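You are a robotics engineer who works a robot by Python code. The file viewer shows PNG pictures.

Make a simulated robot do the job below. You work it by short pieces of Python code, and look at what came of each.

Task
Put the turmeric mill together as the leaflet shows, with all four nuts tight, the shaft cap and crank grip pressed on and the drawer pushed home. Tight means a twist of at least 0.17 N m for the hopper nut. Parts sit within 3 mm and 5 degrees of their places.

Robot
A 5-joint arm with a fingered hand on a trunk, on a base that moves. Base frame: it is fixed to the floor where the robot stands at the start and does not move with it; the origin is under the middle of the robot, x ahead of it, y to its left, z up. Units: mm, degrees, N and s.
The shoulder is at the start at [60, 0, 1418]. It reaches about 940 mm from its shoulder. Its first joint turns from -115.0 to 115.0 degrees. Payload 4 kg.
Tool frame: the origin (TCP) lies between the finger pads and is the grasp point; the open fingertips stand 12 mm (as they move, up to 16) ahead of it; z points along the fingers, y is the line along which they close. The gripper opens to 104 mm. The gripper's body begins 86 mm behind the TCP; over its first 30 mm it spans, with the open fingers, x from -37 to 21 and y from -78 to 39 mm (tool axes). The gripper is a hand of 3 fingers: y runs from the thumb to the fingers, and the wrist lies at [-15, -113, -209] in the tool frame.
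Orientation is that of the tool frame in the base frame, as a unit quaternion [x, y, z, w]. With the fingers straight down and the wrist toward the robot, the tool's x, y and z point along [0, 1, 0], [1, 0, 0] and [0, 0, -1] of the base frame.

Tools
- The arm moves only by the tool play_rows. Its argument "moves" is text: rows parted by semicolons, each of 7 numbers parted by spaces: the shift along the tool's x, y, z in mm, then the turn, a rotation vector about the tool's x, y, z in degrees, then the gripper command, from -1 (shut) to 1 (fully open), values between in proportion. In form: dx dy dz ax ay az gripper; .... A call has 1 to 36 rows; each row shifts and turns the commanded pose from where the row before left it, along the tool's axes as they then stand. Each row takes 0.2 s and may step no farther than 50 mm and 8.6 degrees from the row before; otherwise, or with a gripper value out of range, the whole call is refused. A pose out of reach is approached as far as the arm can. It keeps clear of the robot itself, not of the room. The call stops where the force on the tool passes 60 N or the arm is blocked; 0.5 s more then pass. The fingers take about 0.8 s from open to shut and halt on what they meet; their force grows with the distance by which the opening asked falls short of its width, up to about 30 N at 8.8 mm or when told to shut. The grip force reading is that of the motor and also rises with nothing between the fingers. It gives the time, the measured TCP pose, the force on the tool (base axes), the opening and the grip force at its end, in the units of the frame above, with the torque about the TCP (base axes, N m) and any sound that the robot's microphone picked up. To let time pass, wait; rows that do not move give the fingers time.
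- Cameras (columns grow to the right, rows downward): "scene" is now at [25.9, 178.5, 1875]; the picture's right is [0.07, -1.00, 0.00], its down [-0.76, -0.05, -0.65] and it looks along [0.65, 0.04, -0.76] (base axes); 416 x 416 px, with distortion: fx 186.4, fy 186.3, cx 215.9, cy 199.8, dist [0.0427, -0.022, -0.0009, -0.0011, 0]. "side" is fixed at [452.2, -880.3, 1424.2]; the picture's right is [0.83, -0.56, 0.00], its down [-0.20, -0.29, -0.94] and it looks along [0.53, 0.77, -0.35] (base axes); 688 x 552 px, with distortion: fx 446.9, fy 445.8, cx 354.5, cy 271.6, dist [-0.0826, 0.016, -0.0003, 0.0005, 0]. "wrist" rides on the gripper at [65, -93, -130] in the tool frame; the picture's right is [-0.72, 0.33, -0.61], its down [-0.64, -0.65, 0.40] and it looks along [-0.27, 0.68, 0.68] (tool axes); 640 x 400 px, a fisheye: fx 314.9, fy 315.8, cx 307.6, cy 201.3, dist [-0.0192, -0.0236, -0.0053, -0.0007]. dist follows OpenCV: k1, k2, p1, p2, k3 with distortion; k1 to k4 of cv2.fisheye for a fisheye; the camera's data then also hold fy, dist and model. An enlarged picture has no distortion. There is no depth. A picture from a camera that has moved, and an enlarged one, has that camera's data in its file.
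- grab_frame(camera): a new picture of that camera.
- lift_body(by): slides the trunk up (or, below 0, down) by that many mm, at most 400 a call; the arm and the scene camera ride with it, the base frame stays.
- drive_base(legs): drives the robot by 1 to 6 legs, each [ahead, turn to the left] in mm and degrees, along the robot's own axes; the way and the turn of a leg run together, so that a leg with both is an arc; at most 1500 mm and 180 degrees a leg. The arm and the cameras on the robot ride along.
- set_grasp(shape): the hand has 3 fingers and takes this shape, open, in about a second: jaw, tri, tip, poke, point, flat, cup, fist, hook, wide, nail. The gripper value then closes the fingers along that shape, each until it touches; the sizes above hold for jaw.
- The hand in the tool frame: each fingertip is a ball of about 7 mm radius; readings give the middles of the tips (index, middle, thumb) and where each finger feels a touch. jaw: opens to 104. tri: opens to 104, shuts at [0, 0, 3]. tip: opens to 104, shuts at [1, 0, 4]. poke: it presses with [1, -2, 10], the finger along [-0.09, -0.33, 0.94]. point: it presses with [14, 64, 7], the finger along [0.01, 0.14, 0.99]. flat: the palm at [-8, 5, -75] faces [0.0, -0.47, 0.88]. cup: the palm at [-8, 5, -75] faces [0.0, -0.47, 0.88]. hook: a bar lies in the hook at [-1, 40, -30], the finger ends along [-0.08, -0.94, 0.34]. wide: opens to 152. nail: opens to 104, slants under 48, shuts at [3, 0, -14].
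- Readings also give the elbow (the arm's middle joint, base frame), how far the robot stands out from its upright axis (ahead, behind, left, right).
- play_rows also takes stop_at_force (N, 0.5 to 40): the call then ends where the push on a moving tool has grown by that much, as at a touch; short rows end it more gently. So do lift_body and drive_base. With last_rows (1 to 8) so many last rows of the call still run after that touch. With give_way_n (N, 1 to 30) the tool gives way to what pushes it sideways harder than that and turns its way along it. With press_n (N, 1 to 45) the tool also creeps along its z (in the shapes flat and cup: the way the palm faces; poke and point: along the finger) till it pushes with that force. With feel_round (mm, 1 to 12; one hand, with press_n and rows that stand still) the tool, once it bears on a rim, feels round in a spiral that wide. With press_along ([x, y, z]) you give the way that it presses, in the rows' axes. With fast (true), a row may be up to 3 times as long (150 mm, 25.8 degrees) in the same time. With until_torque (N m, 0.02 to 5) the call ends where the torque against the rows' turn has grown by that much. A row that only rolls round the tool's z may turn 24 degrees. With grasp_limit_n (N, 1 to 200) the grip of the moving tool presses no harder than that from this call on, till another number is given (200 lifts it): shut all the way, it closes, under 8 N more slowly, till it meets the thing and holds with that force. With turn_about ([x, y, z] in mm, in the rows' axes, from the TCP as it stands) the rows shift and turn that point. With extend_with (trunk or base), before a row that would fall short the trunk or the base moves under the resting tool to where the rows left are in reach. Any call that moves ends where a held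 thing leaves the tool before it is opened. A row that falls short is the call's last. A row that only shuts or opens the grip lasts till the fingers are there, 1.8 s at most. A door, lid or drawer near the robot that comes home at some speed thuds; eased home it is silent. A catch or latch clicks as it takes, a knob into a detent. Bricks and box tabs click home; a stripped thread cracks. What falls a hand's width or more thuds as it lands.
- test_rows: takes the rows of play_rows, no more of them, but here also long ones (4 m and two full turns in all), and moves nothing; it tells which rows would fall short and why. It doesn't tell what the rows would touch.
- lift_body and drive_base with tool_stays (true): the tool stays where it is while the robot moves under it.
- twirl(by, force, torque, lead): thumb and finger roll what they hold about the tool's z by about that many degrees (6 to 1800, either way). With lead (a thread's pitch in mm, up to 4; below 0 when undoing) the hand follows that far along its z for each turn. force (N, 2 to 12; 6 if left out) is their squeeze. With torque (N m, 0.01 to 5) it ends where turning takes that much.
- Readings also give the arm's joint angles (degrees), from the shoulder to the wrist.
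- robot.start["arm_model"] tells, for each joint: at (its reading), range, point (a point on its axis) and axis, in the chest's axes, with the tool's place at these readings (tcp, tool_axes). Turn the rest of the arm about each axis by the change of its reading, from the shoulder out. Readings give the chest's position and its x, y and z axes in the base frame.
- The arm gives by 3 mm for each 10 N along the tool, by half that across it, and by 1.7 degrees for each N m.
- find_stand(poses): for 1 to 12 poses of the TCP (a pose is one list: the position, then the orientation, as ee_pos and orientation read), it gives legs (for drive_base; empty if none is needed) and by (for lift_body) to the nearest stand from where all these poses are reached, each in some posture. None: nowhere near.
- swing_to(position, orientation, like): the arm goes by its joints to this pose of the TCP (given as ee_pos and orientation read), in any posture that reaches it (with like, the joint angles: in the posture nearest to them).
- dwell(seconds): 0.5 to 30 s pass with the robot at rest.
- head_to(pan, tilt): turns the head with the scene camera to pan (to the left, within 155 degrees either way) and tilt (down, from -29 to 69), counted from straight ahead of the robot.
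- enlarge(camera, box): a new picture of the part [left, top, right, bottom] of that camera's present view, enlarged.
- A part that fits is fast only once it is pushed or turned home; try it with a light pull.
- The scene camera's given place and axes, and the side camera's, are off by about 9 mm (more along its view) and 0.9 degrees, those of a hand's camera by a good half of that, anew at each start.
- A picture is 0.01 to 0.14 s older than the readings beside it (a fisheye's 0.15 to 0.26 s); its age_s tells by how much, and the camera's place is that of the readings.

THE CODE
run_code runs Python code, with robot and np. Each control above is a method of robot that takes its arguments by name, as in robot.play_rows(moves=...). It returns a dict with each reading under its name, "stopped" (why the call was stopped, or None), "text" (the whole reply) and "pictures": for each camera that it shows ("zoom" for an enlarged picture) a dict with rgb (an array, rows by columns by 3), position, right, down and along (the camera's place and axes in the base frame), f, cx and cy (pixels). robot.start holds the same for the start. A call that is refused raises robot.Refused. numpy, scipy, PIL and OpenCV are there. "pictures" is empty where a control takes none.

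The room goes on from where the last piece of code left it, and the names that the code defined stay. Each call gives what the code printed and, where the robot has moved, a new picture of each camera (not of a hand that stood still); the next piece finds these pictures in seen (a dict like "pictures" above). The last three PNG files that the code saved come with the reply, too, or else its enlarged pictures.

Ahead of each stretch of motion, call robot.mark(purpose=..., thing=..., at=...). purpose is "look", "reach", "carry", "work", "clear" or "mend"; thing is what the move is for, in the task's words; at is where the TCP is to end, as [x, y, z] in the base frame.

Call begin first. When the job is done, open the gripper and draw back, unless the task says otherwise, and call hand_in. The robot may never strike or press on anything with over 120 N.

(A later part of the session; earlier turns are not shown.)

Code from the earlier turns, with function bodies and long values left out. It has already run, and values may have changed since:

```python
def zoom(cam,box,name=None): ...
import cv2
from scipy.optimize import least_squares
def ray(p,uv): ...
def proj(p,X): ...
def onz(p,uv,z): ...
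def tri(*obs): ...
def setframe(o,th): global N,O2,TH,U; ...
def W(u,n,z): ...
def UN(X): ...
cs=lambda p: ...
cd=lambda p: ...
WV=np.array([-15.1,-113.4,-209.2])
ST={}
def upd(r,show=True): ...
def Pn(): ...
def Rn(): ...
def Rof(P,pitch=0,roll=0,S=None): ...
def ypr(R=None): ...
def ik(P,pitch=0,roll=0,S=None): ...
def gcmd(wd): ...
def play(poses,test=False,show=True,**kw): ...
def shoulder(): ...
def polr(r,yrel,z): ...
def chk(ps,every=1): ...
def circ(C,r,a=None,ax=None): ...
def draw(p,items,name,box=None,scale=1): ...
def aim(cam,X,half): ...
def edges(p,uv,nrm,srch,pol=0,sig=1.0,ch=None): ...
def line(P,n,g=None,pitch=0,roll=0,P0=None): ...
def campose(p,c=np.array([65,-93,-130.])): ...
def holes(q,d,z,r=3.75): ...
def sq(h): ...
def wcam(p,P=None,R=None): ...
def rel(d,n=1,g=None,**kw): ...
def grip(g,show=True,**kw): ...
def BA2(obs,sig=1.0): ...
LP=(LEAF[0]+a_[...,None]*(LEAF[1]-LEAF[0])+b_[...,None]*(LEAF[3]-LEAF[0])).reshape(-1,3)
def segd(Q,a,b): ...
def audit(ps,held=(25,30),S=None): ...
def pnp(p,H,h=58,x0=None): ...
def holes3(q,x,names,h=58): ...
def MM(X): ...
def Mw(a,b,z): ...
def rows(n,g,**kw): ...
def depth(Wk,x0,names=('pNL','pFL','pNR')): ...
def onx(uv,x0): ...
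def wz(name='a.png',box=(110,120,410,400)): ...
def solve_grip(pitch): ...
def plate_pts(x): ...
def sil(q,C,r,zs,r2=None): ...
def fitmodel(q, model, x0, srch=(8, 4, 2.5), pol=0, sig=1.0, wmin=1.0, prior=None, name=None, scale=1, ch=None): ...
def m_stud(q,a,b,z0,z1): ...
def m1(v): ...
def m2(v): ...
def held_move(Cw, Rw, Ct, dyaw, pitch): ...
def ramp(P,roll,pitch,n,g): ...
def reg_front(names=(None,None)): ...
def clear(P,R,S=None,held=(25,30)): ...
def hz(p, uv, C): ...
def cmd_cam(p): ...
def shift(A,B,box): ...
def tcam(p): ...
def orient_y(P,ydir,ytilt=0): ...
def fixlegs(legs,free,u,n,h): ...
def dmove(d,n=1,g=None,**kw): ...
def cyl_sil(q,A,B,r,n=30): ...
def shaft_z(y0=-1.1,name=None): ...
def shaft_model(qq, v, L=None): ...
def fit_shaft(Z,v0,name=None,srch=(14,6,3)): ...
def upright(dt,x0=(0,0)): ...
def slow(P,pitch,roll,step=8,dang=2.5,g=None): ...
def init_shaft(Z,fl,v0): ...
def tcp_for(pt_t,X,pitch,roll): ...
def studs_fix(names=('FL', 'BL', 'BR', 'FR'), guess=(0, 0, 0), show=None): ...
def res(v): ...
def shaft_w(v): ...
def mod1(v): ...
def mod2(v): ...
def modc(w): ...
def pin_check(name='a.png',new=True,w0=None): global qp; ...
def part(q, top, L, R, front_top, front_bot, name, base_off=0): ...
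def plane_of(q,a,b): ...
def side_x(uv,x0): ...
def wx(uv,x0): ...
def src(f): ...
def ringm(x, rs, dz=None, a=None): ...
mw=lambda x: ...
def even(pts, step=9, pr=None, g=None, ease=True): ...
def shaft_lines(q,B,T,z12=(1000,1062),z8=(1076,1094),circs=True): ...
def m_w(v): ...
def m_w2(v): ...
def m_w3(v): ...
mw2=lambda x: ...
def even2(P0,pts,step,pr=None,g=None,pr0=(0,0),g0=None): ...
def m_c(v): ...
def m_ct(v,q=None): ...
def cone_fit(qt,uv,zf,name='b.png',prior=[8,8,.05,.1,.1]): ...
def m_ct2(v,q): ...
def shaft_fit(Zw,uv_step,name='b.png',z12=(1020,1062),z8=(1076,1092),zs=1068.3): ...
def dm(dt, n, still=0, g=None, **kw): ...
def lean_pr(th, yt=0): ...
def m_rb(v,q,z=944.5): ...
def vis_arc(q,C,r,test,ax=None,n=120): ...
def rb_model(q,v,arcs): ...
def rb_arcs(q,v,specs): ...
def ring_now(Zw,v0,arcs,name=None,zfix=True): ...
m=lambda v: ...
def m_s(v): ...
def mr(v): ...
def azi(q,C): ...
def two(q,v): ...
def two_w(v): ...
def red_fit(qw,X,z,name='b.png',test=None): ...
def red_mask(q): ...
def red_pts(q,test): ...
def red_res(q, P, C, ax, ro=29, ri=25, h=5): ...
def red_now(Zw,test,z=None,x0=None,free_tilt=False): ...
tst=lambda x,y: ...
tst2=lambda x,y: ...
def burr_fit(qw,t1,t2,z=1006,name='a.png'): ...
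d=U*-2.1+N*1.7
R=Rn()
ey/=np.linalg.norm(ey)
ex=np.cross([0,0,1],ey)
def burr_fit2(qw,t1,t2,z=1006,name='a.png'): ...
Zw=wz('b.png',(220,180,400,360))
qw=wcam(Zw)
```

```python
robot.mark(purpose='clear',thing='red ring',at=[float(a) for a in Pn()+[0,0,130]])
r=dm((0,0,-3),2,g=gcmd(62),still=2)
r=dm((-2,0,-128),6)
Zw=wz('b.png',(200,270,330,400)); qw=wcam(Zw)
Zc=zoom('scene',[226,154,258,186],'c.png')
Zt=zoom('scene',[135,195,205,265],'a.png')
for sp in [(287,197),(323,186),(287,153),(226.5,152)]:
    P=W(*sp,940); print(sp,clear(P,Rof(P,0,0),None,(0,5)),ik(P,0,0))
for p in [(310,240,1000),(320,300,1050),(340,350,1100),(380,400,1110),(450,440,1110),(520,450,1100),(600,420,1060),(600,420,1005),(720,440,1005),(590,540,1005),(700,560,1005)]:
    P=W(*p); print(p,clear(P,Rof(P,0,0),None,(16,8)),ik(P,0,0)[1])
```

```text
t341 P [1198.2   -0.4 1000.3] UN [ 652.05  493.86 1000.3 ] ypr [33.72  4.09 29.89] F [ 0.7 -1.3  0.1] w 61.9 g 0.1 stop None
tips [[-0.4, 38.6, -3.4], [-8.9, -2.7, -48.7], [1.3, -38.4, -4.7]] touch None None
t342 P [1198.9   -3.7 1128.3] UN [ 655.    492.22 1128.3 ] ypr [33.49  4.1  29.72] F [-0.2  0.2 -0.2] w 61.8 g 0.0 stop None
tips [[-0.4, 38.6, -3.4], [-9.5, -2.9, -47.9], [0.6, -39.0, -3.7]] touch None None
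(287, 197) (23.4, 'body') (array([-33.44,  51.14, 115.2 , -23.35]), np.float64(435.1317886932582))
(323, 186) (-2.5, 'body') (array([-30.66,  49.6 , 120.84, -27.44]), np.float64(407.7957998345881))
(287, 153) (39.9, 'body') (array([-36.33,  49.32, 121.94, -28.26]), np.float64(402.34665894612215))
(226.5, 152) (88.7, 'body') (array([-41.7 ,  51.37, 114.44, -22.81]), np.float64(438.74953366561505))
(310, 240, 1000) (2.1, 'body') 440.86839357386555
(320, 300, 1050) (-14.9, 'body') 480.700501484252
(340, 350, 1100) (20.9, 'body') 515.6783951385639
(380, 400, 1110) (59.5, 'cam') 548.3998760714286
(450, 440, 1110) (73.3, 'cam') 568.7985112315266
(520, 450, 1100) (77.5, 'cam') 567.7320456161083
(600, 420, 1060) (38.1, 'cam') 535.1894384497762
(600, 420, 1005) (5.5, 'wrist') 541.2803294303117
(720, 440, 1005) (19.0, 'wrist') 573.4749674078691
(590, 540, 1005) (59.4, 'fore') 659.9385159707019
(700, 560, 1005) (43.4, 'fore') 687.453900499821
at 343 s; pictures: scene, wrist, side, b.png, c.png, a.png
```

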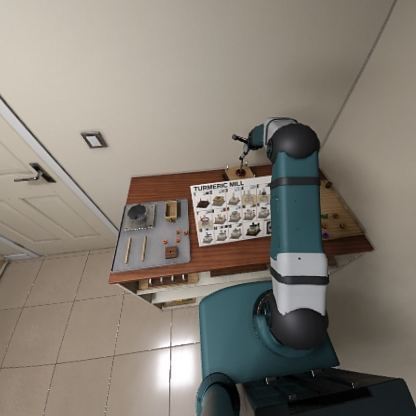

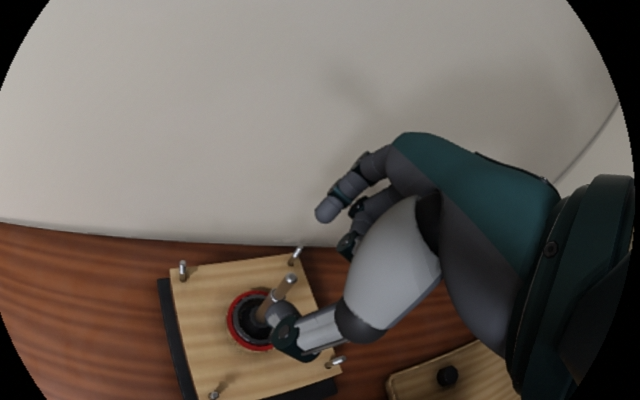

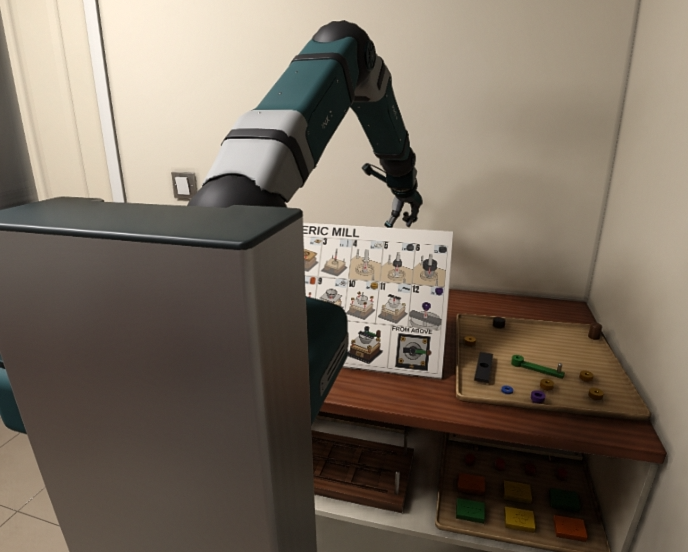

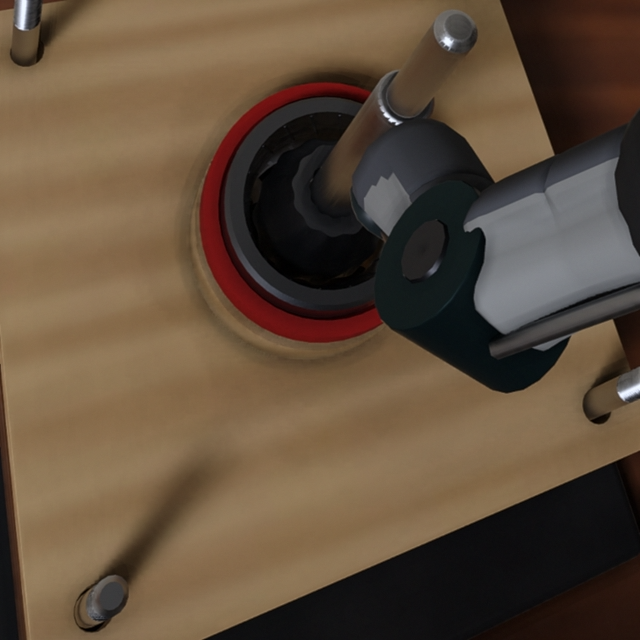

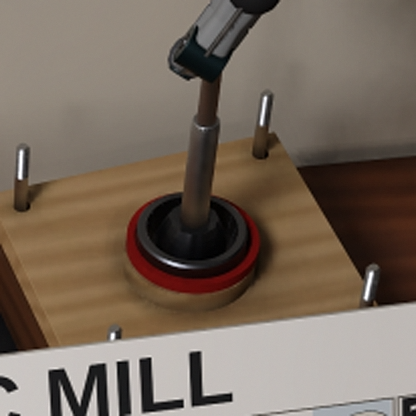

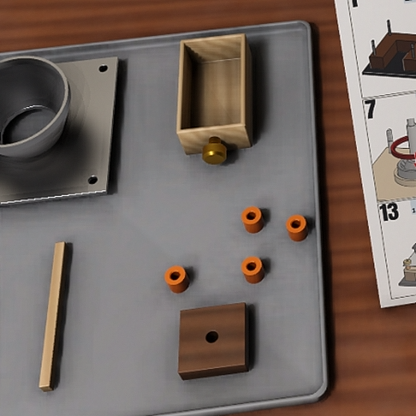

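```python
am=robot.start['arm_model']; print(am if len(str(am))<2500 else str(am)[:2500])
Zs=zoom('side',[350,135,450,235],'a.png'); Zc=zoom('scene',[222,105,282,165],'b.png')
print(WV, LP.shape)
```

```text
{'at': [32.23, 96.53, 0.0, 133.4, 0.0, -115.17, 3.1], 'range': [[-112.0, 112.0], [-18.0, 155.0], [0.0, 0.0], [2.0, 147.0], [0.0, 0.0], [-115.0, 115.0], [-172.0, 172.0]], 'point': [[60.0, 0.0, -99.9], [60.0, 0.0, 0.1], [145.5, -54.0, -11.5], [341.6, -177.6, -75.7], [288.5, -144.1, -177.3], [132.4, -45.7, -332.6], [186.1, -79.6, -361.9]], 'axis': [[0.0, 0.0, -1.0], [0.5334, 0.8459, 0.0], [0.0, 0.0, 0.0], [0.5334, 0.8459, 0.0], [0.0, 0.0, 0.0], [0.5334, 0.8459, 0.0], [0.7681, -0.4843, -0.4188]], 'slides': [False, False, False, False, False, False, False], 'tcp': [310.0, -137.6, -462.4], 'tool_axes': [[0.5518, 0.8326, 0.0491], [0.7217, -0.5062, 0.4721], [0.4179, -0.225, -0.8802]]}
[ -15.1 -113.4 -209.2] (1500, 3)
at 343 s; pictures: a.png, b.png
```

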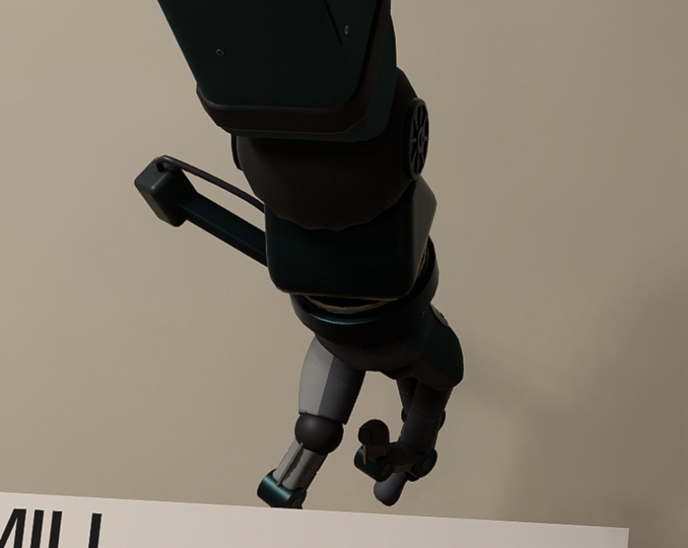

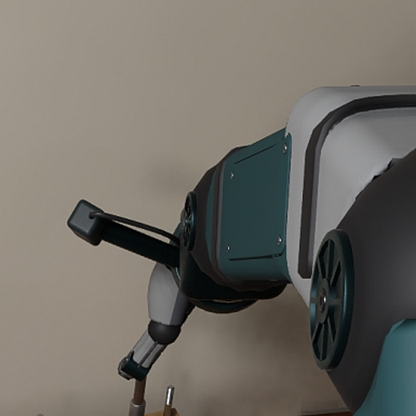

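```python
Ra=np.array(am['tool_axes']).T; tc=np.array(am['tcp']); AX=Ra.T@np.array(am['axis'][6]); AP=Ra.T@(np.array(am['point'][6])-tc); print(AX,AP,Ra.T@(np.array(am['point'][5])-tc))
Tw=lambda v:Pn()+np.array(v,float)@Rn().T
e1=np.array([1.,0,0]); e1=e1-AX*(e1@AX); e1/=np.linalg.norm(e1); e2=np.cross(AX,e1)
aa=np.radians(np.arange(0,360,5))
cuff=lambda s,r:WV+AX*s+r*(np.cos(aa)[:,None]*e1+np.sin(aa)[:,None]*e2)
palm=np.array([[-28,y,z] for y in np.linspace(-40,39,20) for z in (-88,-116)]+[[x,39,z] for x in np.linspace(-28,16,12) for z in (-88,-110)])
qs=cd(Zs); qc=cs(Zc); ft=np.array(ST['fingertips'])
draw(qs,[Tw(cuff(85,33)),Tw(cuff(100,33)),Tw(palm),Tw(ft),Tw(cuff(0,40))],'a.png',scale=1.5)
draw(qc,[Tw(cuff(85,33)),Tw(cuff(100,33)),Tw(palm),Tw(ft),Tw(cuff(0,40))],'b.png',scale=2)
```

```text
[0.  0.6 0.8] [ -15.14  -71.33 -153.29] [ -15.11 -113.42 -209.15]
at 343 s; pictures: a.png, b.png
```

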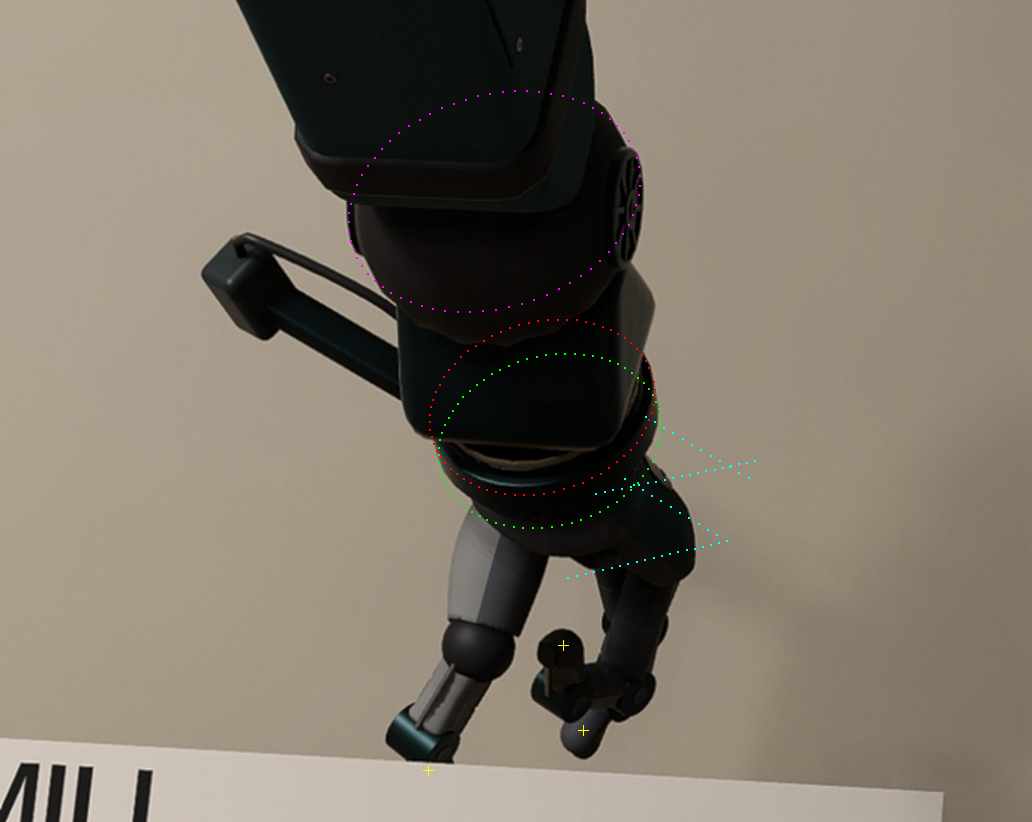

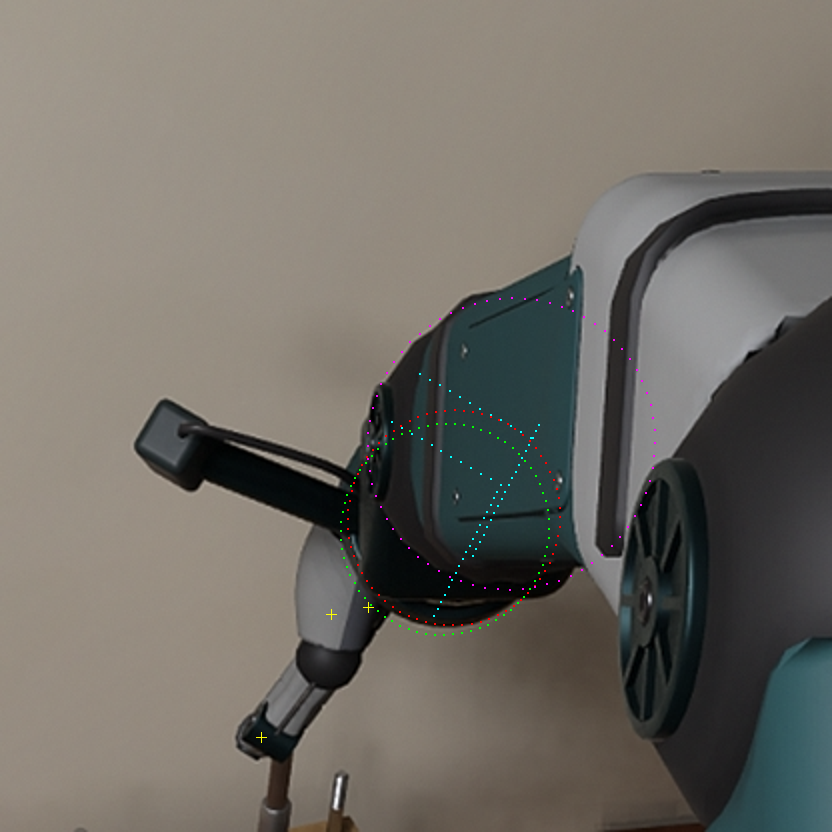

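```python
clear_old=clear
def clear(P,R,S=None,held=(25,30)):
    S=shoulder() if S is None else S; w=P+R@WV; y=ypr(R); j,D=ik(P,y[1],y[2],S)
    if j is None: return -999,'reach'
    az=np.arctan2(w[1]-S[1],w[0]-S[0]); up=np.radians(96.53-12.83-j[1]); e=S+341.4*np.array([np.cos(up)*np.cos(az),np.cos(up)*np.sin(az),np.sin(up)])
    T=lambda v:P+R@np.array(v,float)
    caps={'wrist':(w,T(WV+AX*55),44),'fore':(w+(e-w)*.15,e,40),'cuff':(T(WV+AX*86),T(WV+AX*87),36),'body':(T(WV+AX*105),T([-7,22,-90]),26),'cam':(T([70,-103,-138]),T([20,-80,-150]),18),'thumb':(T([0,-40,-80]),T([0,-45,0]),16),'fing':(T([-2,45,-70]),T([-2,45,-8]),22)}
    d={k:segd(LP,a,b)-r for k,(a,b,r) in caps.items()}
    Q=LP-P; d['held']=np.hypot(np.maximum(np.hypot(Q[:,0],Q[:,1])-held[1],0),np.maximum(np.maximum(-Q[:,2]-held[0],Q[:,2]-20),0)).min()
    k=min(d,key=d.get); return round(float(d[k]),1),k
qc=cs(Zt)
SP={}
for k,uv in dict(a=(251.5,214),b=(296,222),c=(252,265),d=(175,274)).items():
    SP[k]=onz(qc,np.array(uv,float),940); print(k,UN(SP[k]))
print('block',UN(onz(qc,np.array([179.5,311.]),945)),UN(onz(qc,np.array([244,303.]),945)),UN(onz(qc,np.array([178,373.]),945)))
for k in SP:
    for pr in [(0,0),(-5,0),(0,-10)]:
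        P=SP[k].copy(); P[2]=939; print(k,pr,clear(P,Rof(P,*pr),None,(0,5)),clear(P+[0,0,30],Rof(P,*pr),None,(0,5)),clear(P+[0,0,70],Rof(P,*pr),None,(0,5)))
STUD={k:Mw(a,b,1022) for k,(a,b) in dict(FL=(-58,-58),FR=(58,-58),BL=(-58,58),BR=(58,58)).items()}
for k,P in STUD.items():
    print(k,UN(P),[(z,clear(np.r_[P[:2],z],Rof(P,0,0),None,(16,8))) for z in (1030,1015,1003)],ik(np.r_[P[:2],1010],0,0)[1])
```

```text
a [287.76 196.46 940.  ]
b [323.84 184.45 940.  ]
c [288.31 150.75 940.  ]
d [227.78 150.75 940.  ]
block [233.87 116.7  945.  ] [283.15 116.96 945.  ] [234.84  67.64 945.  ]
a (0, 0) (27.7, 'cuff') (37.7, 'cuff') (53.2, 'body')
a (-5, 0) (29.4, 'cuff') (37.9, 'cuff') (51.9, 'cuff')
a (0, -10) (33.4, 'cuff') (43.0, 'cuff') (50.4, 'thumb')
b (0, 0) (12.2, 'body') (20.1, 'body') (23.9, 'thumb')
b (-5, 0) (13.0, 'body') (20.5, 'body') (24.3, 'thumb')
b (0, -10) (19.3, 'body') (18.2, 'thumb') (17.6, 'thumb')
c (0, 0) (54.6, 'cuff') (57.0, 'thumb') (64.0, 'thumb')
c (-5, 0) (53.7, 'cuff') (57.4, 'thumb') (65.1, 'thumb')
c (0, -10) (49.6, 'thumb') (51.0, 'thumb') (57.8, 'thumb')
d (0, 0) (90.1, 'wrist') (100.2, 'cuff') (113.5, 'cuff')
d (-5, 0) (92.5, 'wrist') (102.7, 'wrist') (115.5, 'cuff')
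d (0, -10) (95.6, 'wrist') (106.1, 'cuff') (110.6, 'thumb')
FL [ 606.51  423.74 1022.  ] [(1030, (22.2, 'wrist')), (1015, (13.2, 'wrist')), (1003, (6.0, 'wrist'))] 544.3360023063352
FR [ 720.78  443.72 1022.  ] [(1030, (35.4, 'wrist')), (1015, (26.6, 'wrist')), (1003, (20.4, 'wrist'))] 576.5035220615083
BL [ 586.53  538.01 1022.  ] [(1030, (77.0, 'fore')), (1015, (65.5, 'fore')), (1003, (56.2, 'fore'))] 657.3251229958354
BR [ 700.8   557.99 1022.  ] [(1030, (64.3, 'fore')), (1015, (51.7, 'fore')), (1003, (41.4, 'fore'))] 684.9731014197278
at 343 s; pictures: none, as the robot has not moved
```

```python
from scipy.optimize import minimize
def route_pts(P0,P1,x): return [P0]+[W(*x[3*i:3*i+3]) for i in range(len(x)//3)]+[P1]
def route(P0,P1,x,step,g=None,pr0=(0,0),pr=None):
    pts=route_pts(P0,P1,x); return even2(P0,pts[1:],step,pr=pr,g=g,pr0=pr0)
Pa=W(560,450,1085); Pb=W(285,205,1000)
for x in ([450,440,1115, 330,385,1125, 272,280,1070],[440,445,1120, 320,380,1135, 270,270,1080],[450,430,1130, 335,360,1160, 285,260,1110]):
    ps=route(Pa,Pb,np.array(x,float),15); print(sum(np.linalg.norm(ps[i+1][0]-ps[i][0]) for i in range(len(ps)-1))); audit(ps,held=(16,8))
```

```text
483.46572563710714
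rows 35 leaflet gap 37 cuff at [ 279.91  302.41 1086.99] D 425..570 wall 82
501.402260187705
rows 36 leaflet gap 46 cuff at [ 285.  205. 1000.] D 425..577 wall 79
505.97193510418094
rows 37 leaflet gap 41 thumb at [ 310.46  323.   1150.68] D 425..565 wall 83
at 343 s; pictures: none, as the robot has not moved
```

```python
VIA=[W(440,445,1122),W(320,380,1135),W(270,270,1080)]
gs=np.array([-2.0,-.5,3.7])
robot.mark(purpose='reach',thing='orange spacer',at=[float(a) for a in tcp_for(gs,SP['a']-[0,0,5],0,0)])
r=upd(robot.set_grasp(shape='jaw')); ST['g']=1.0
P1=tcp_for(gs,SP['a']+[0,0,22],0,0)
ps=even([W(560,470,1128)]+VIA+[W(284,207,1000),P1],step=30,pr=[(2,18),(0,5),(0,0),(0,0),(0,0),(0,0)],g=gcmd(28)); ps+=[ps[-1]]*5
print(audit(ps,held=(0,5)))
r=play(ps,grasp_limit_n=20); print(r['fingertips'])
Zw=wz('b.png',(220,200,360,340))
Zt=zoom('scene',[160,212,200,252],'a.png')
```

```text
t343 P [1198.    -2.4 1128.9] UN [ 653.43  492.39 1128.9 ] ypr [33.49  4.1  29.72] F [ 0.6 -0.2  0.5] w 96.4 g 0.0 stop None
rows 29 leaflet gap 38 cuff at [285.83 195.76 965.7 ] D 426..583 wall 57
True
t350 P [732.5  78.  966.2] UN [287.06 194.19 966.2 ] ypr [74.98  0.36 -0.11] F [-0.3  0.1 -0.1] w 27.3 g 0.0 stop None
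[[6.8, 20.9, 4.6], [-11.2, 20.8, 4.9], [-0.1, -22.0, 2.4]]
at 350 s; pictures: scene, wrist, side, b.png, a.png
```

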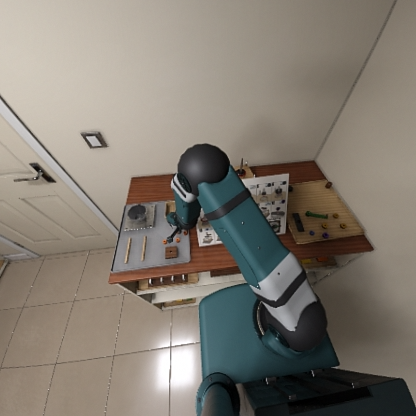

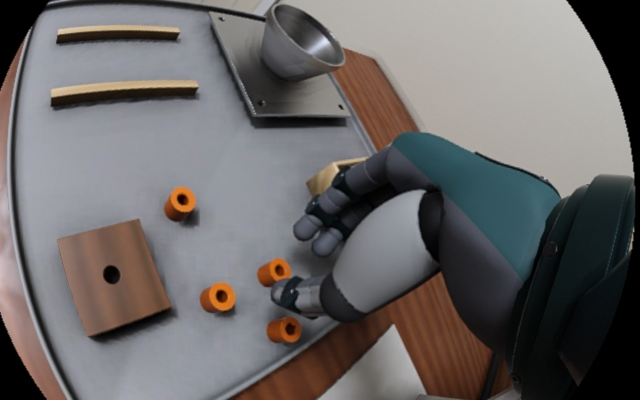

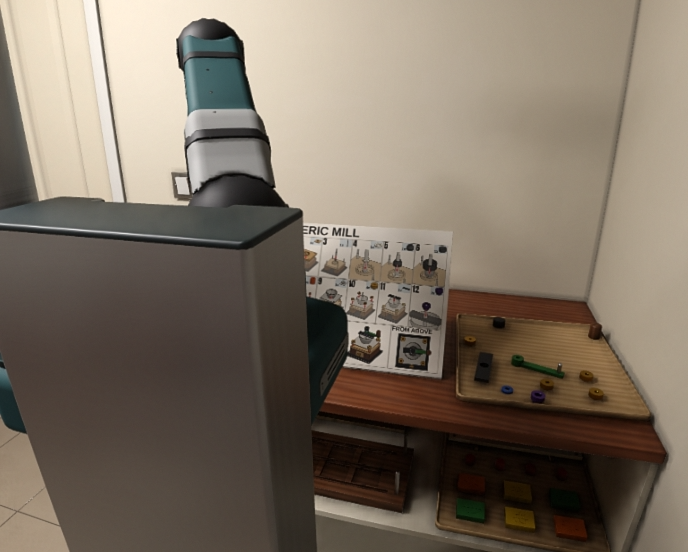

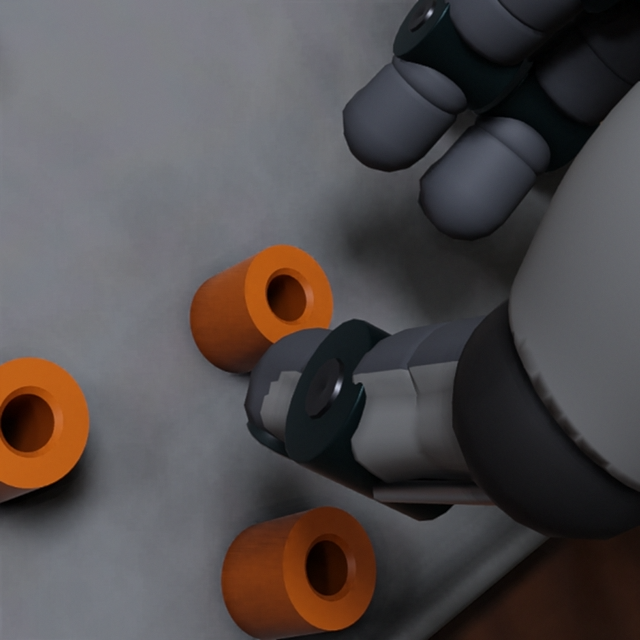

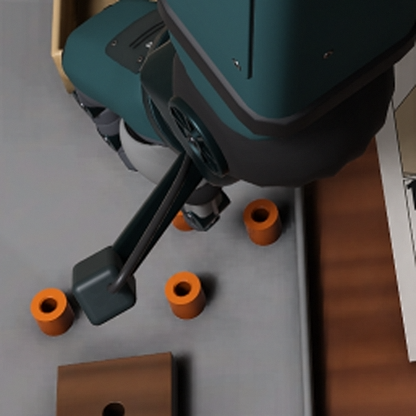

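```python
qw=wcam(Zw); qc=cs(Zt)
for k,a,b in (('b',(329,568),(262,214.5)),('c',(29,423),(184,287.5))):
    X,e=tri((qw,a),(qc,b)); print(k,UN(X),e)
def orange(q):
    a=np.asarray(q['rgb']).astype(float); return ((a[...,0]>1.55*a[...,1])&(a[...,0]>2.4*a[...,2])&(a[...,0]>75)).astype(np.uint8)
def outline(q,mask,uv,test=None):
    m=cv2.morphologyEx(mask,cv2.MORPH_OPEN,np.ones((3,3),np.uint8)); cs_,_=cv2.findContours(m,cv2.RETR_EXTERNAL,cv2.CHAIN_APPROX_NONE)
    c=max(cs_,key=lambda c:cv2.pointPolygonTest(c,(float(uv[0]),float(uv[1])),True) if len(c)>40 else -1e9); P=c[:,0,:].astype(float)
    H,Wd=mask.shape; P=P[(P[:,0]>1)&(P[:,1]>1)&(P[:,0]<Wd-2)&(P[:,1]<H-2)]
    return P if test is None else P[[bool(test(*p)) for p in P]]
def cyl_res(q,P,top,ax,r,h):
    # distance of each outline ray from a solid cylinder (0 on its outline)
    d=ray(q,P); o=q['position']; rr=[]
    for hh in np.linspace(0,h,17):
        Cc=top+ax*hh; t=((Cc-o)@ax)/(d@ax); rr.append(np.linalg.norm(o+d*t[:,None]-Cc,axis=1))
    return np.min(rr,0)-r
DN=np.array([0,0,-1.])
for k,uv,t in (('a',(265,300),lambda x,y:y<325 or x<238),('b',(290,570),None)):
    P_=outline(qw,orange(qw),uv,t)
    for z in (940,942):
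        s=least_squares(lambda v:cyl_res(qw,P_,np.r_[v[:2],z],DN,v[2],v[3]),np.r_[SP[k][:2],8,16],loss='cauchy',f_scale=.2); print(k,UN(np.r_[s.x[:2],z]),s.x[2:],np.median(abs(s.fun)))
```

```text
b [324.11 183.67 938.83] [0.6, 0.6]
c [287.44 153.11 933.94] [0.1, 0.1]
a [286.81 196.55 940.  ] [ 7.73 16.85] 0.07772104274208669
a [286.81 195.01 942.  ] [ 7.63 16.64] 0.07652299061310375
b [323.77 183.98 940.  ] [ 7.74 16.89] 0.13500713079763482
b [323.31 182.6  942.  ] [ 7.64 16.7 ] 0.13372207861677943
at 350 s; pictures: none, as the robot has not moved
```

```python
gs=np.array([-2.2,0.6,3.8])
def sp_fit(Zw,guess,z,test=None,tool=False):
    q=wcam(Zw); uv=proj(q,np.r_[guess[:2],z-10]); P_=outline(q,orange(q),uv,test)
    s=least_squares(lambda v:cyl_res(q,P_,np.r_[v[:2],z],DN,7.7,16.8),guess[:2],loss='cauchy',f_scale=.2); X=np.r_[s.x,z]
    print('spacer',UN(X),'err %.2f'%np.median(abs(s.fun)),len(P_),'tool',Rn().T@(X-Pn())); return X
def lvl(d):
    R=Rn(); ey=R[:,1].copy(); ey[2]=0; ey/=np.linalg.norm(ey); ex=np.cross([0,0,1],ey); return np.array([d@ex,d@ey,-d[2]])
X=sp_fit(Zw,SP['a'],940.5,lambda x,y:y<325 or x<238)
d=lvl(X-[0,0,6]-(Pn()+Rn()@gs)); print(d)
r=dm(d,5,still=4,stop_at_force=3)
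Zw=wz('b.png',(240,200,360,320))
```

```text
spacer [286.81 196.17 940.5 ] err 0.08 278 tool [-0.87  1.62 25.71]
[ 1.3   1.16 27.91]
t352 P [732.8  80.9 937.7] UN [285.07 196.32 937.7 ] ypr [75.13  0.34  0.07] F [-0.7 -0.2  0.2] w 27.3 g 0.0 stop stopped in row 7: the force on the tool changed by as much as was asked; the commanded pose now lies on the row's line, as far along as the tool got
tips [[6.8, 20.9, 4.6], [-11.2, 20.8, 4.9], [-0.1, -22.0, 2.4]] touch [None, None, [4.0, -25.1, 12.8]] None
at 352 s; pictures: scene, wrist, side, b.png
```

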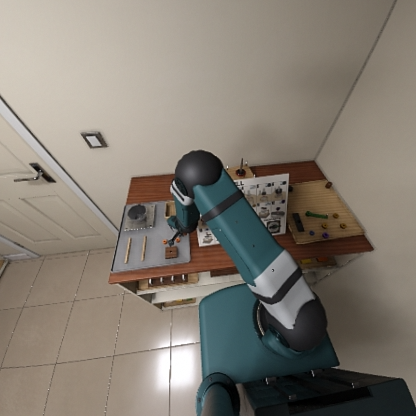

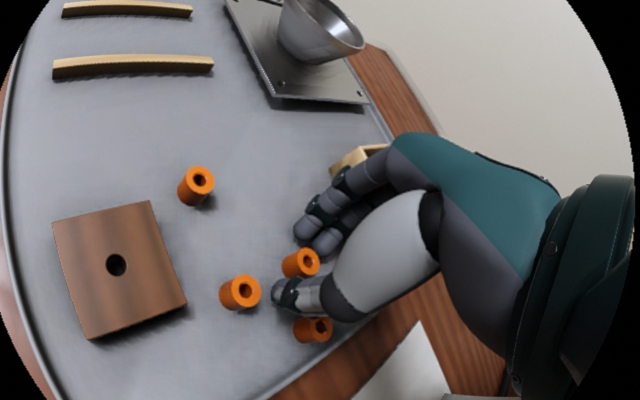

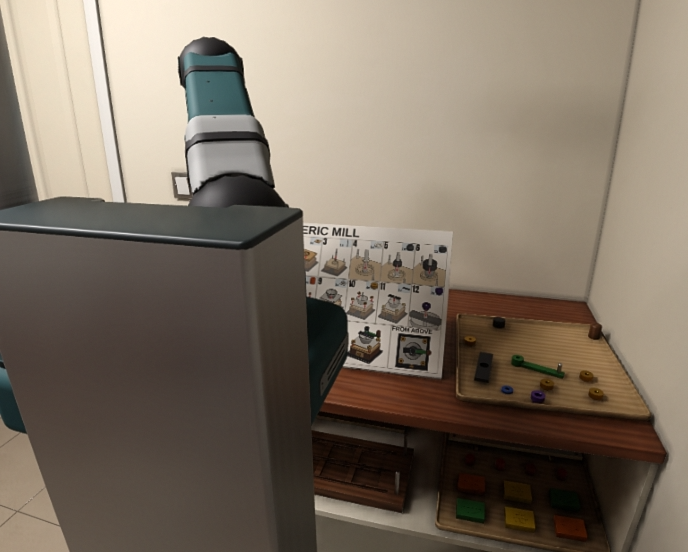

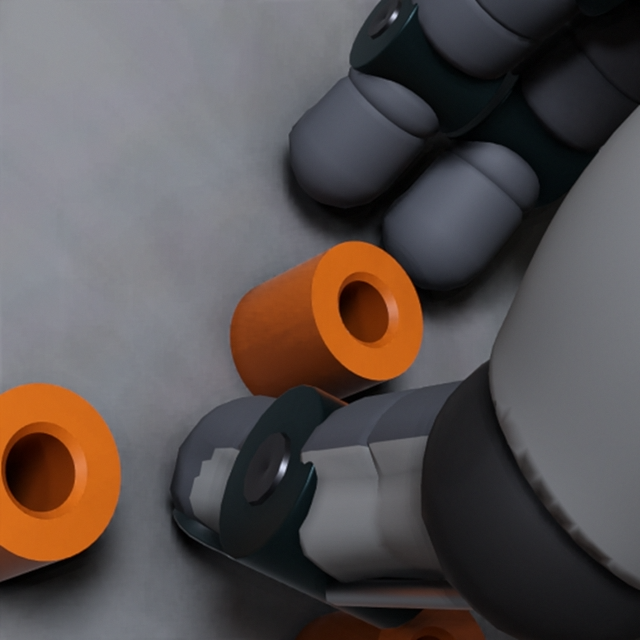

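```python
X=sp_fit(Zw,X,941.5,lambda x,y:y<380)
d=lvl(X-[0,0,7]-(Pn()+Rn()@gs)); print(d)
if abs(d[0])<2 and abs(d[1])<3:
    r=dm((0,0,-1.5),1,g=-1,still=5,grasp_limit_n=5)
    Z0=wz('a.png',(240,200,360,320))
    robot.mark(purpose='carry',thing='orange spacer',at=[float(a) for a in STUD['BR']+[0,0,-15]])
    r=dmove([0,0,25],3)
    Zw=wz('b.png',(240,200,360,320))
```

```text
spacer [286.69 197.01 941.5 ] err 0.08 455 tool [-1.73 -0.31 -3.8 ]
[ 0.46 -0.95 -0.6 ]
t353 P [731.9  79.2 939.4] UN [285.76 194.52 939.4 ] ypr [75.13  0.34  0.07] F [0.  0.1 0.2] w 5.2 g 3.9 stop None
tips [[6.1, 10.0, 4.1], [-10.9, 10.4, 4.0], [-0.1, -13.1, 2.6]] touch [[3.1, 6.2, 3.5], [-7.1, 6.5, 3.5], [-0.9, -7.5, 2.6]] None
t354 P [732.   80.6 964. ] UN [284.77 195.52 964.  ] ypr [75.13  0.34  0.07] F [-0.4  0.2 -0.5] w 4.9 g 3.5 stop None
tips [[6.1, 10.0, 4.1], [-10.9, 10.4, 4.0], [-0.1, -13.1, 2.6]] touch [[2.8, 5.5, 4.0], [-6.9, 5.8, 4.6], [-0.8, -7.2, 3.2]]
at 354 s; pictures: scene, wrist, side, a.png, b.png
```

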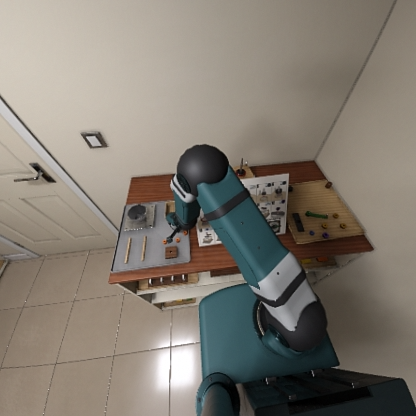

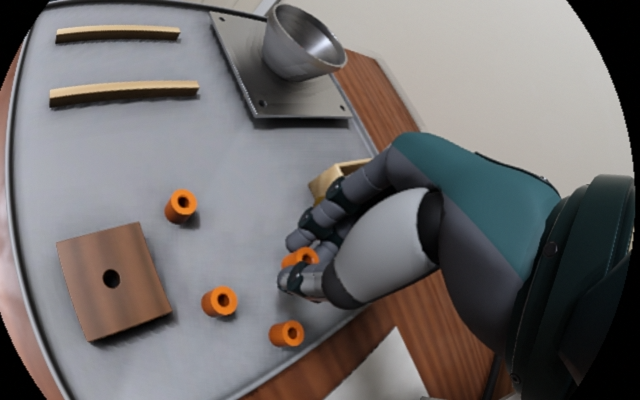

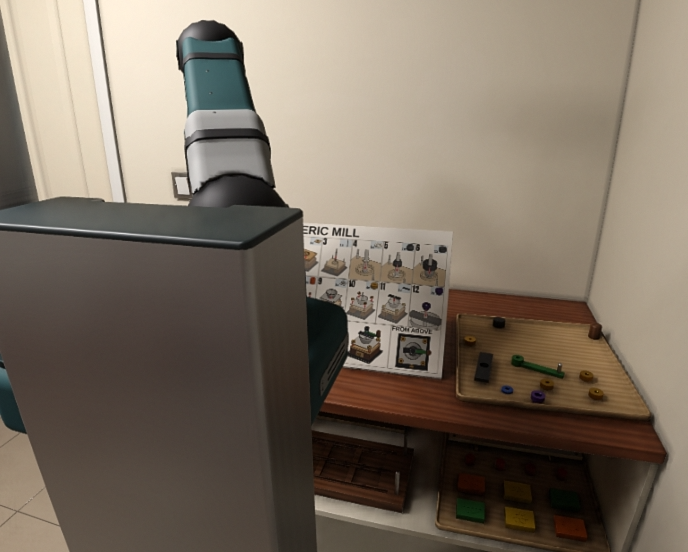

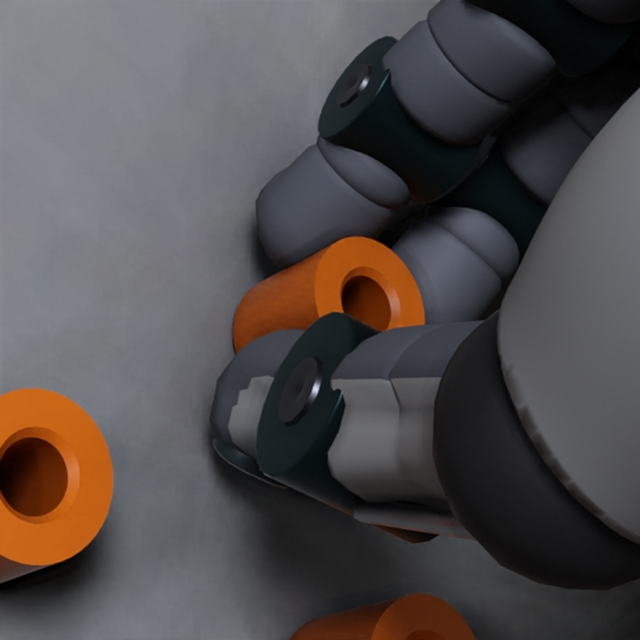

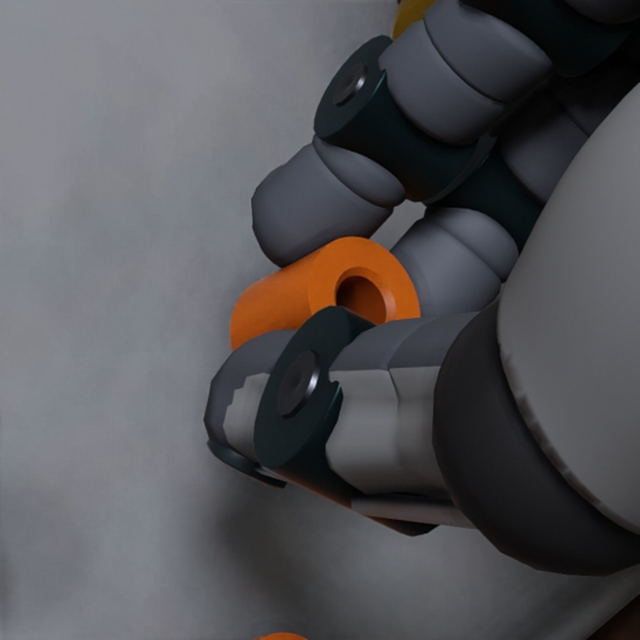

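```python
def sp_hand(Zw,x0=None,name=None,zt=-2.4):
    q=tcam(Zw); m=orange(q); uv=proj(q,np.array([-1.5,0,6.])); P_=outline(q,m,(uv[0]-15,uv[1]-25))
    # keep the outline on the side away from the thumb
    a=proj(q,np.array([-2,0,zt])); b=proj(q,np.array([-2,0,zt+16.8])); t=(a-b)/np.linalg.norm(a-b); nn=np.array([t[1],-t[0]]); L=np.linalg.norm(a-b)
    s_=(P_-b)@t; o_=(P_-b)@nn; keep=(o_>0.05*L)|((s_>L)&(o_>-0.12*L)); P_=P_[keep]
    f=lambda v:(np.array([v[0],v[1],zt]),np.array([np.radians(v[2]),np.radians(v[3]),1.])/np.sqrt(1+np.radians(v[2])**2+np.radians(v[3])**2))
    s=least_squares(lambda v:np.r_[cyl_res(q,P_,*f(v),7.7,16.8),v[2:]*.02],[-2,0,0,0] if x0 is None else x0,loss='cauchy',f_scale=.2)
    top,ax=f(s.x); print('in hand',s.x.round(2),'err %.2f'%np.median(abs(s.fun)),len(P_),'bottom',(top+16.8*ax).round(2))
    if name:
        e1=np.cross([0,1,0],ax); e2=np.cross(ax,e1); draw(q,[circ(top,7.7,None,(e1,e2)),circ(top+16.8*ax,7.7,None,(e1,e2))],name)
    return top+16.8*ax,ax
bt,ax=sp_hand(Zw,name='a.png')
P1=tcp_for(bt,STUD['BR']+[0,0,10],0,0)
ps=even([W(284,207,1000)]+VIA[::-1]+[W(560,510,1128),W(680,555,1122),P1+[0,0,35],P1],step=24)
print(audit(ps,held=(16,8)))
r=play(ps); print(r['fingertips'],r.get('touch'))
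r=rows(5,-1)
Zw=wz('b.png',(240,215,330,305))
Zc=zoom('scene',[232,148,264,180],'c.png')
```

```text
in hand [-1.48  0.94 -2.59  0.98] err 0.08 436 bottom [-2.24  1.23 14.38]
rows 34 leaflet gap 40 cuff at [284.79 197.45 972.05] D 426..680 wall -23
True
t362 P [1277.2    5.9 1047.4] UN [ 699.19  557.57 1047.4 ] ypr [32.1  0.   0. ] F [0.5 0.2 0. ] w 4.8 g 3.5 stop None
[[6.1, 10.0, 4.1], [-10.9, 10.4, 4.0], [-0.1, -13.1, 2.6]] [[2.6, 5.6, 3.6], [-6.7, 6.1, 3.8], [-0.4, -7.4, 3.5]]
t363 P [1277.2    6.  1047.1] UN [ 699.11  557.63 1047.1 ] ypr [32.1  0.   0. ] F [-0.2  0.4  0.4] w 4.8 g 3.5 stop None
tips [[6.1, 10.0, 4.1], [-10.9, 10.4, 4.0], [-0.1, -13.1, 2.6]] touch [[2.6, 5.3, 3.8], [-7.5, 6.4, 3.8], [-0.2, -7.5, 3.5]]
at 363 s; pictures: scene, wrist, side, a.png, b.png, c.png
```

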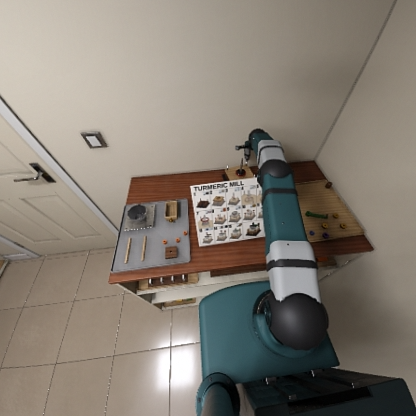

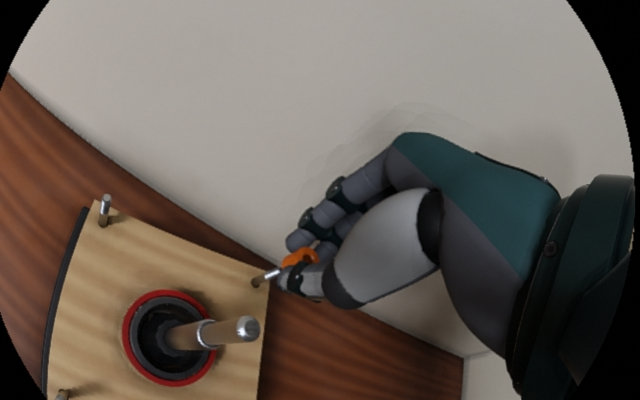

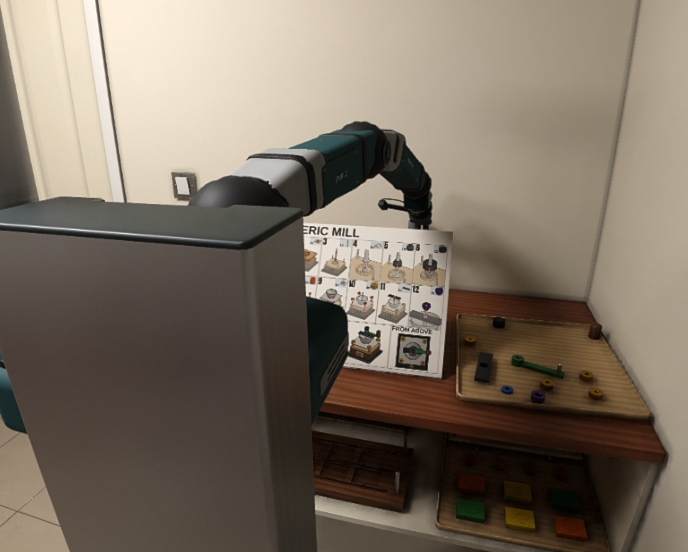

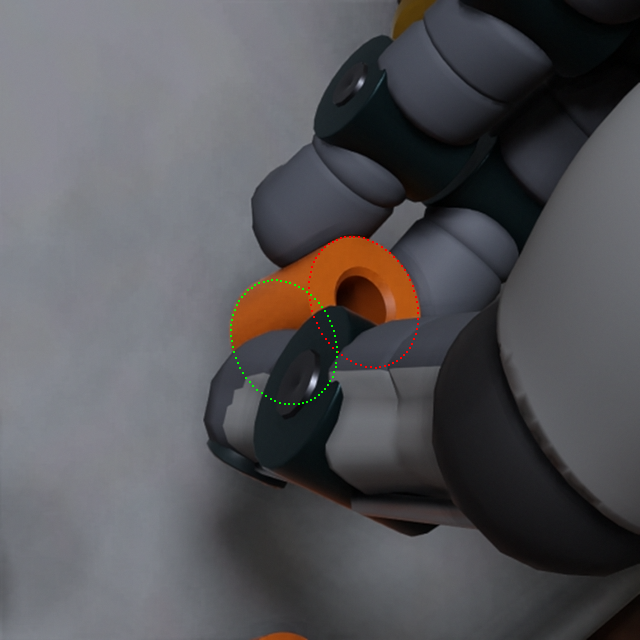

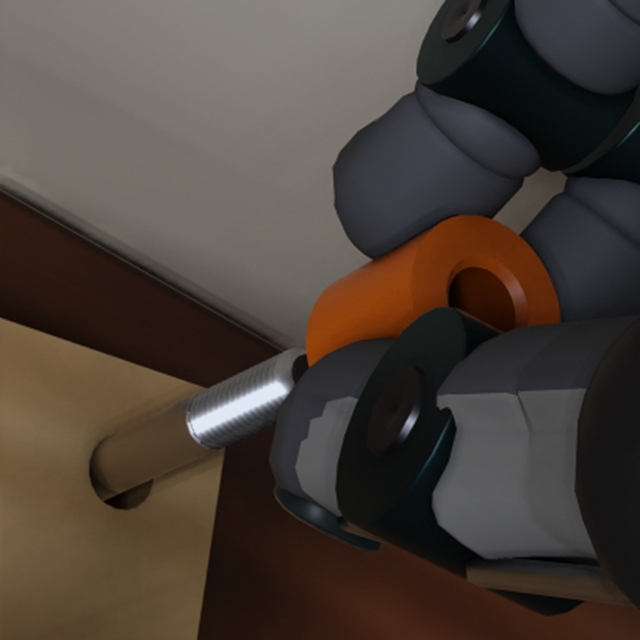

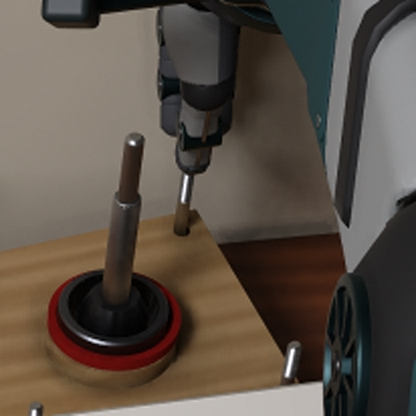

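```python
def stud_fit(Zw,guess,uv=None,name='a.png',zt=1007,zr=(992,1017)):
    q=wcam(Zw); X=np.r_[guess[:2],zt] if uv is None else onz(q,np.array(uv,float),zt)
    a0=azi(q,X)
    m=lambda v:cyl_sil(q,np.r_[v[:2],zr[0]],np.r_[v[:2],zr[1]],3.0,26)+[circ(np.r_[v[:2],zt],3.0,a0+np.linspace(-60,60,24))]
    v,e,n=fitmodel(q,m,X[:2],srch=(14,7,3),sig=1.2,name=name,scale=1.2); X=np.r_[v,1022]
    if name: draw(q,[np.vstack(m(v)),circ(X,2.0),circ(np.r_[v,986],4)],name,scale=1.2)
    print('stud',UN(X),e,n,'tool',(Rn().T@(X-Pn())).round(2)); return X
bt,ax=sp_hand(Zw)
X=stud_fit(Zw,STUD['BR'],(213,423))
d=lvl(X-(Pn()+Rn()@bt)); print(d)
```

```text
in hand [-1.76  1.34 -1.62 -0.8 ] err 0.12 621 bottom [-2.24  1.1  14.39]
stud [ 699.74  558.26 1022.  ] 0.28 45 tool [-0.52  0.72 25.1 ]
[ 1.71 -0.38 10.71]
at 363 s; pictures: a.png
```

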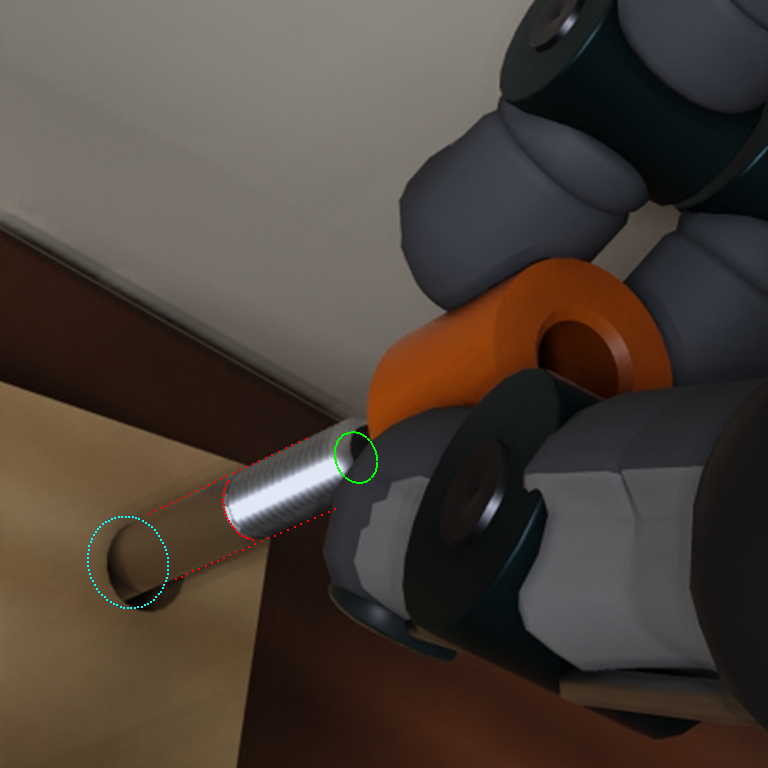

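```python
X=stud_fit(Zw,STUD['BR'],(213,423),zt=1004.8)
d=lvl(X-(Pn()+Rn()@bt)); print(d)
```

```text
stud [ 700.74  559.35 1022.  ] 0.16 52 tool [-1.34  1.95 25.1 ]
[ 0.9   0.85 10.71]
at 363 s; pictures: a.png
```

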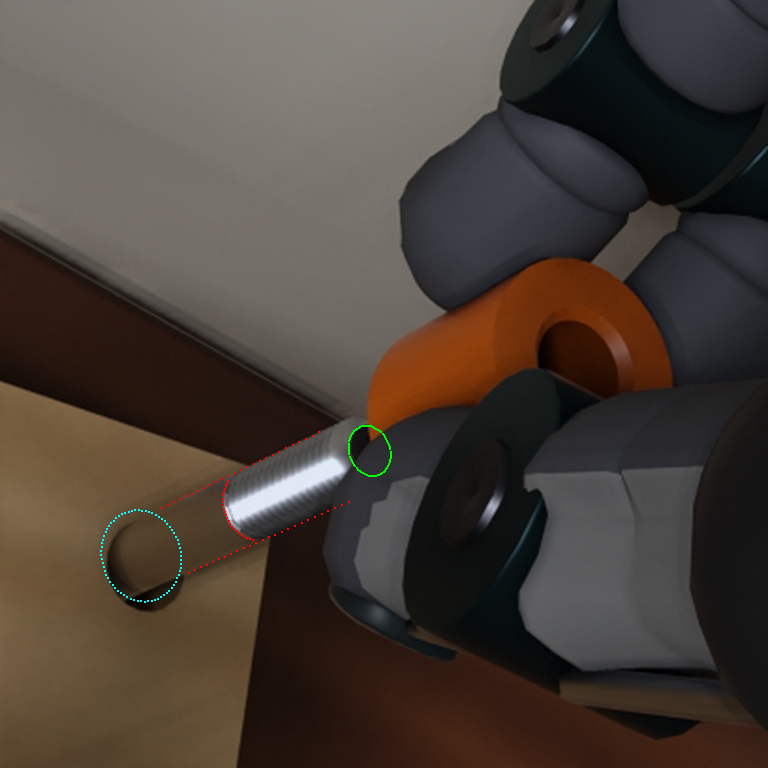

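```python
r=dm((d[0],d[1],6),2,still=2)
r=dm((0,0,38),10,stop_at_force=3)
Zw=wz('b.png',(240,215,340,315))
Zc=zoom('scene',[232,148,264,180],'c.png')
```

```text
t364 P [1277.7    7.4 1040.3] UN [ 698.39  558.93 1040.3 ] ypr [32.1  0.   0. ] F [ 0.1 -0.2  1.1] w 4.8 g 3.9 stop None
tips [[6.1, 10.0, 4.1], [-10.9, 10.4, 4.0], [-0.1, -13.1, 2.6]] touch [[2.7, 5.2, 3.7], [-7.2, 6.1, 3.9], [-0.4, -7.2, 2.9]] None
t366 P [1276.2    8.5 1002.8] UN [ 696.57  558.52 1002.8 ] ypr [32.1  0.   0. ] F [ 1.3 -0.2 -0.2] w 5.1 g 3.7 stop None
tips [[6.1, 10.0, 4.1], [-10.9, 10.4, 4.0], [-0.1, -13.1, 2.6]] touch [[2.4, 5.9, 3.7], [-7.0, 6.3, 4.5], [0.1, -6.8, 2.6]] None
at 366 s; pictures: scene, wrist, side, b.png, c.png
```

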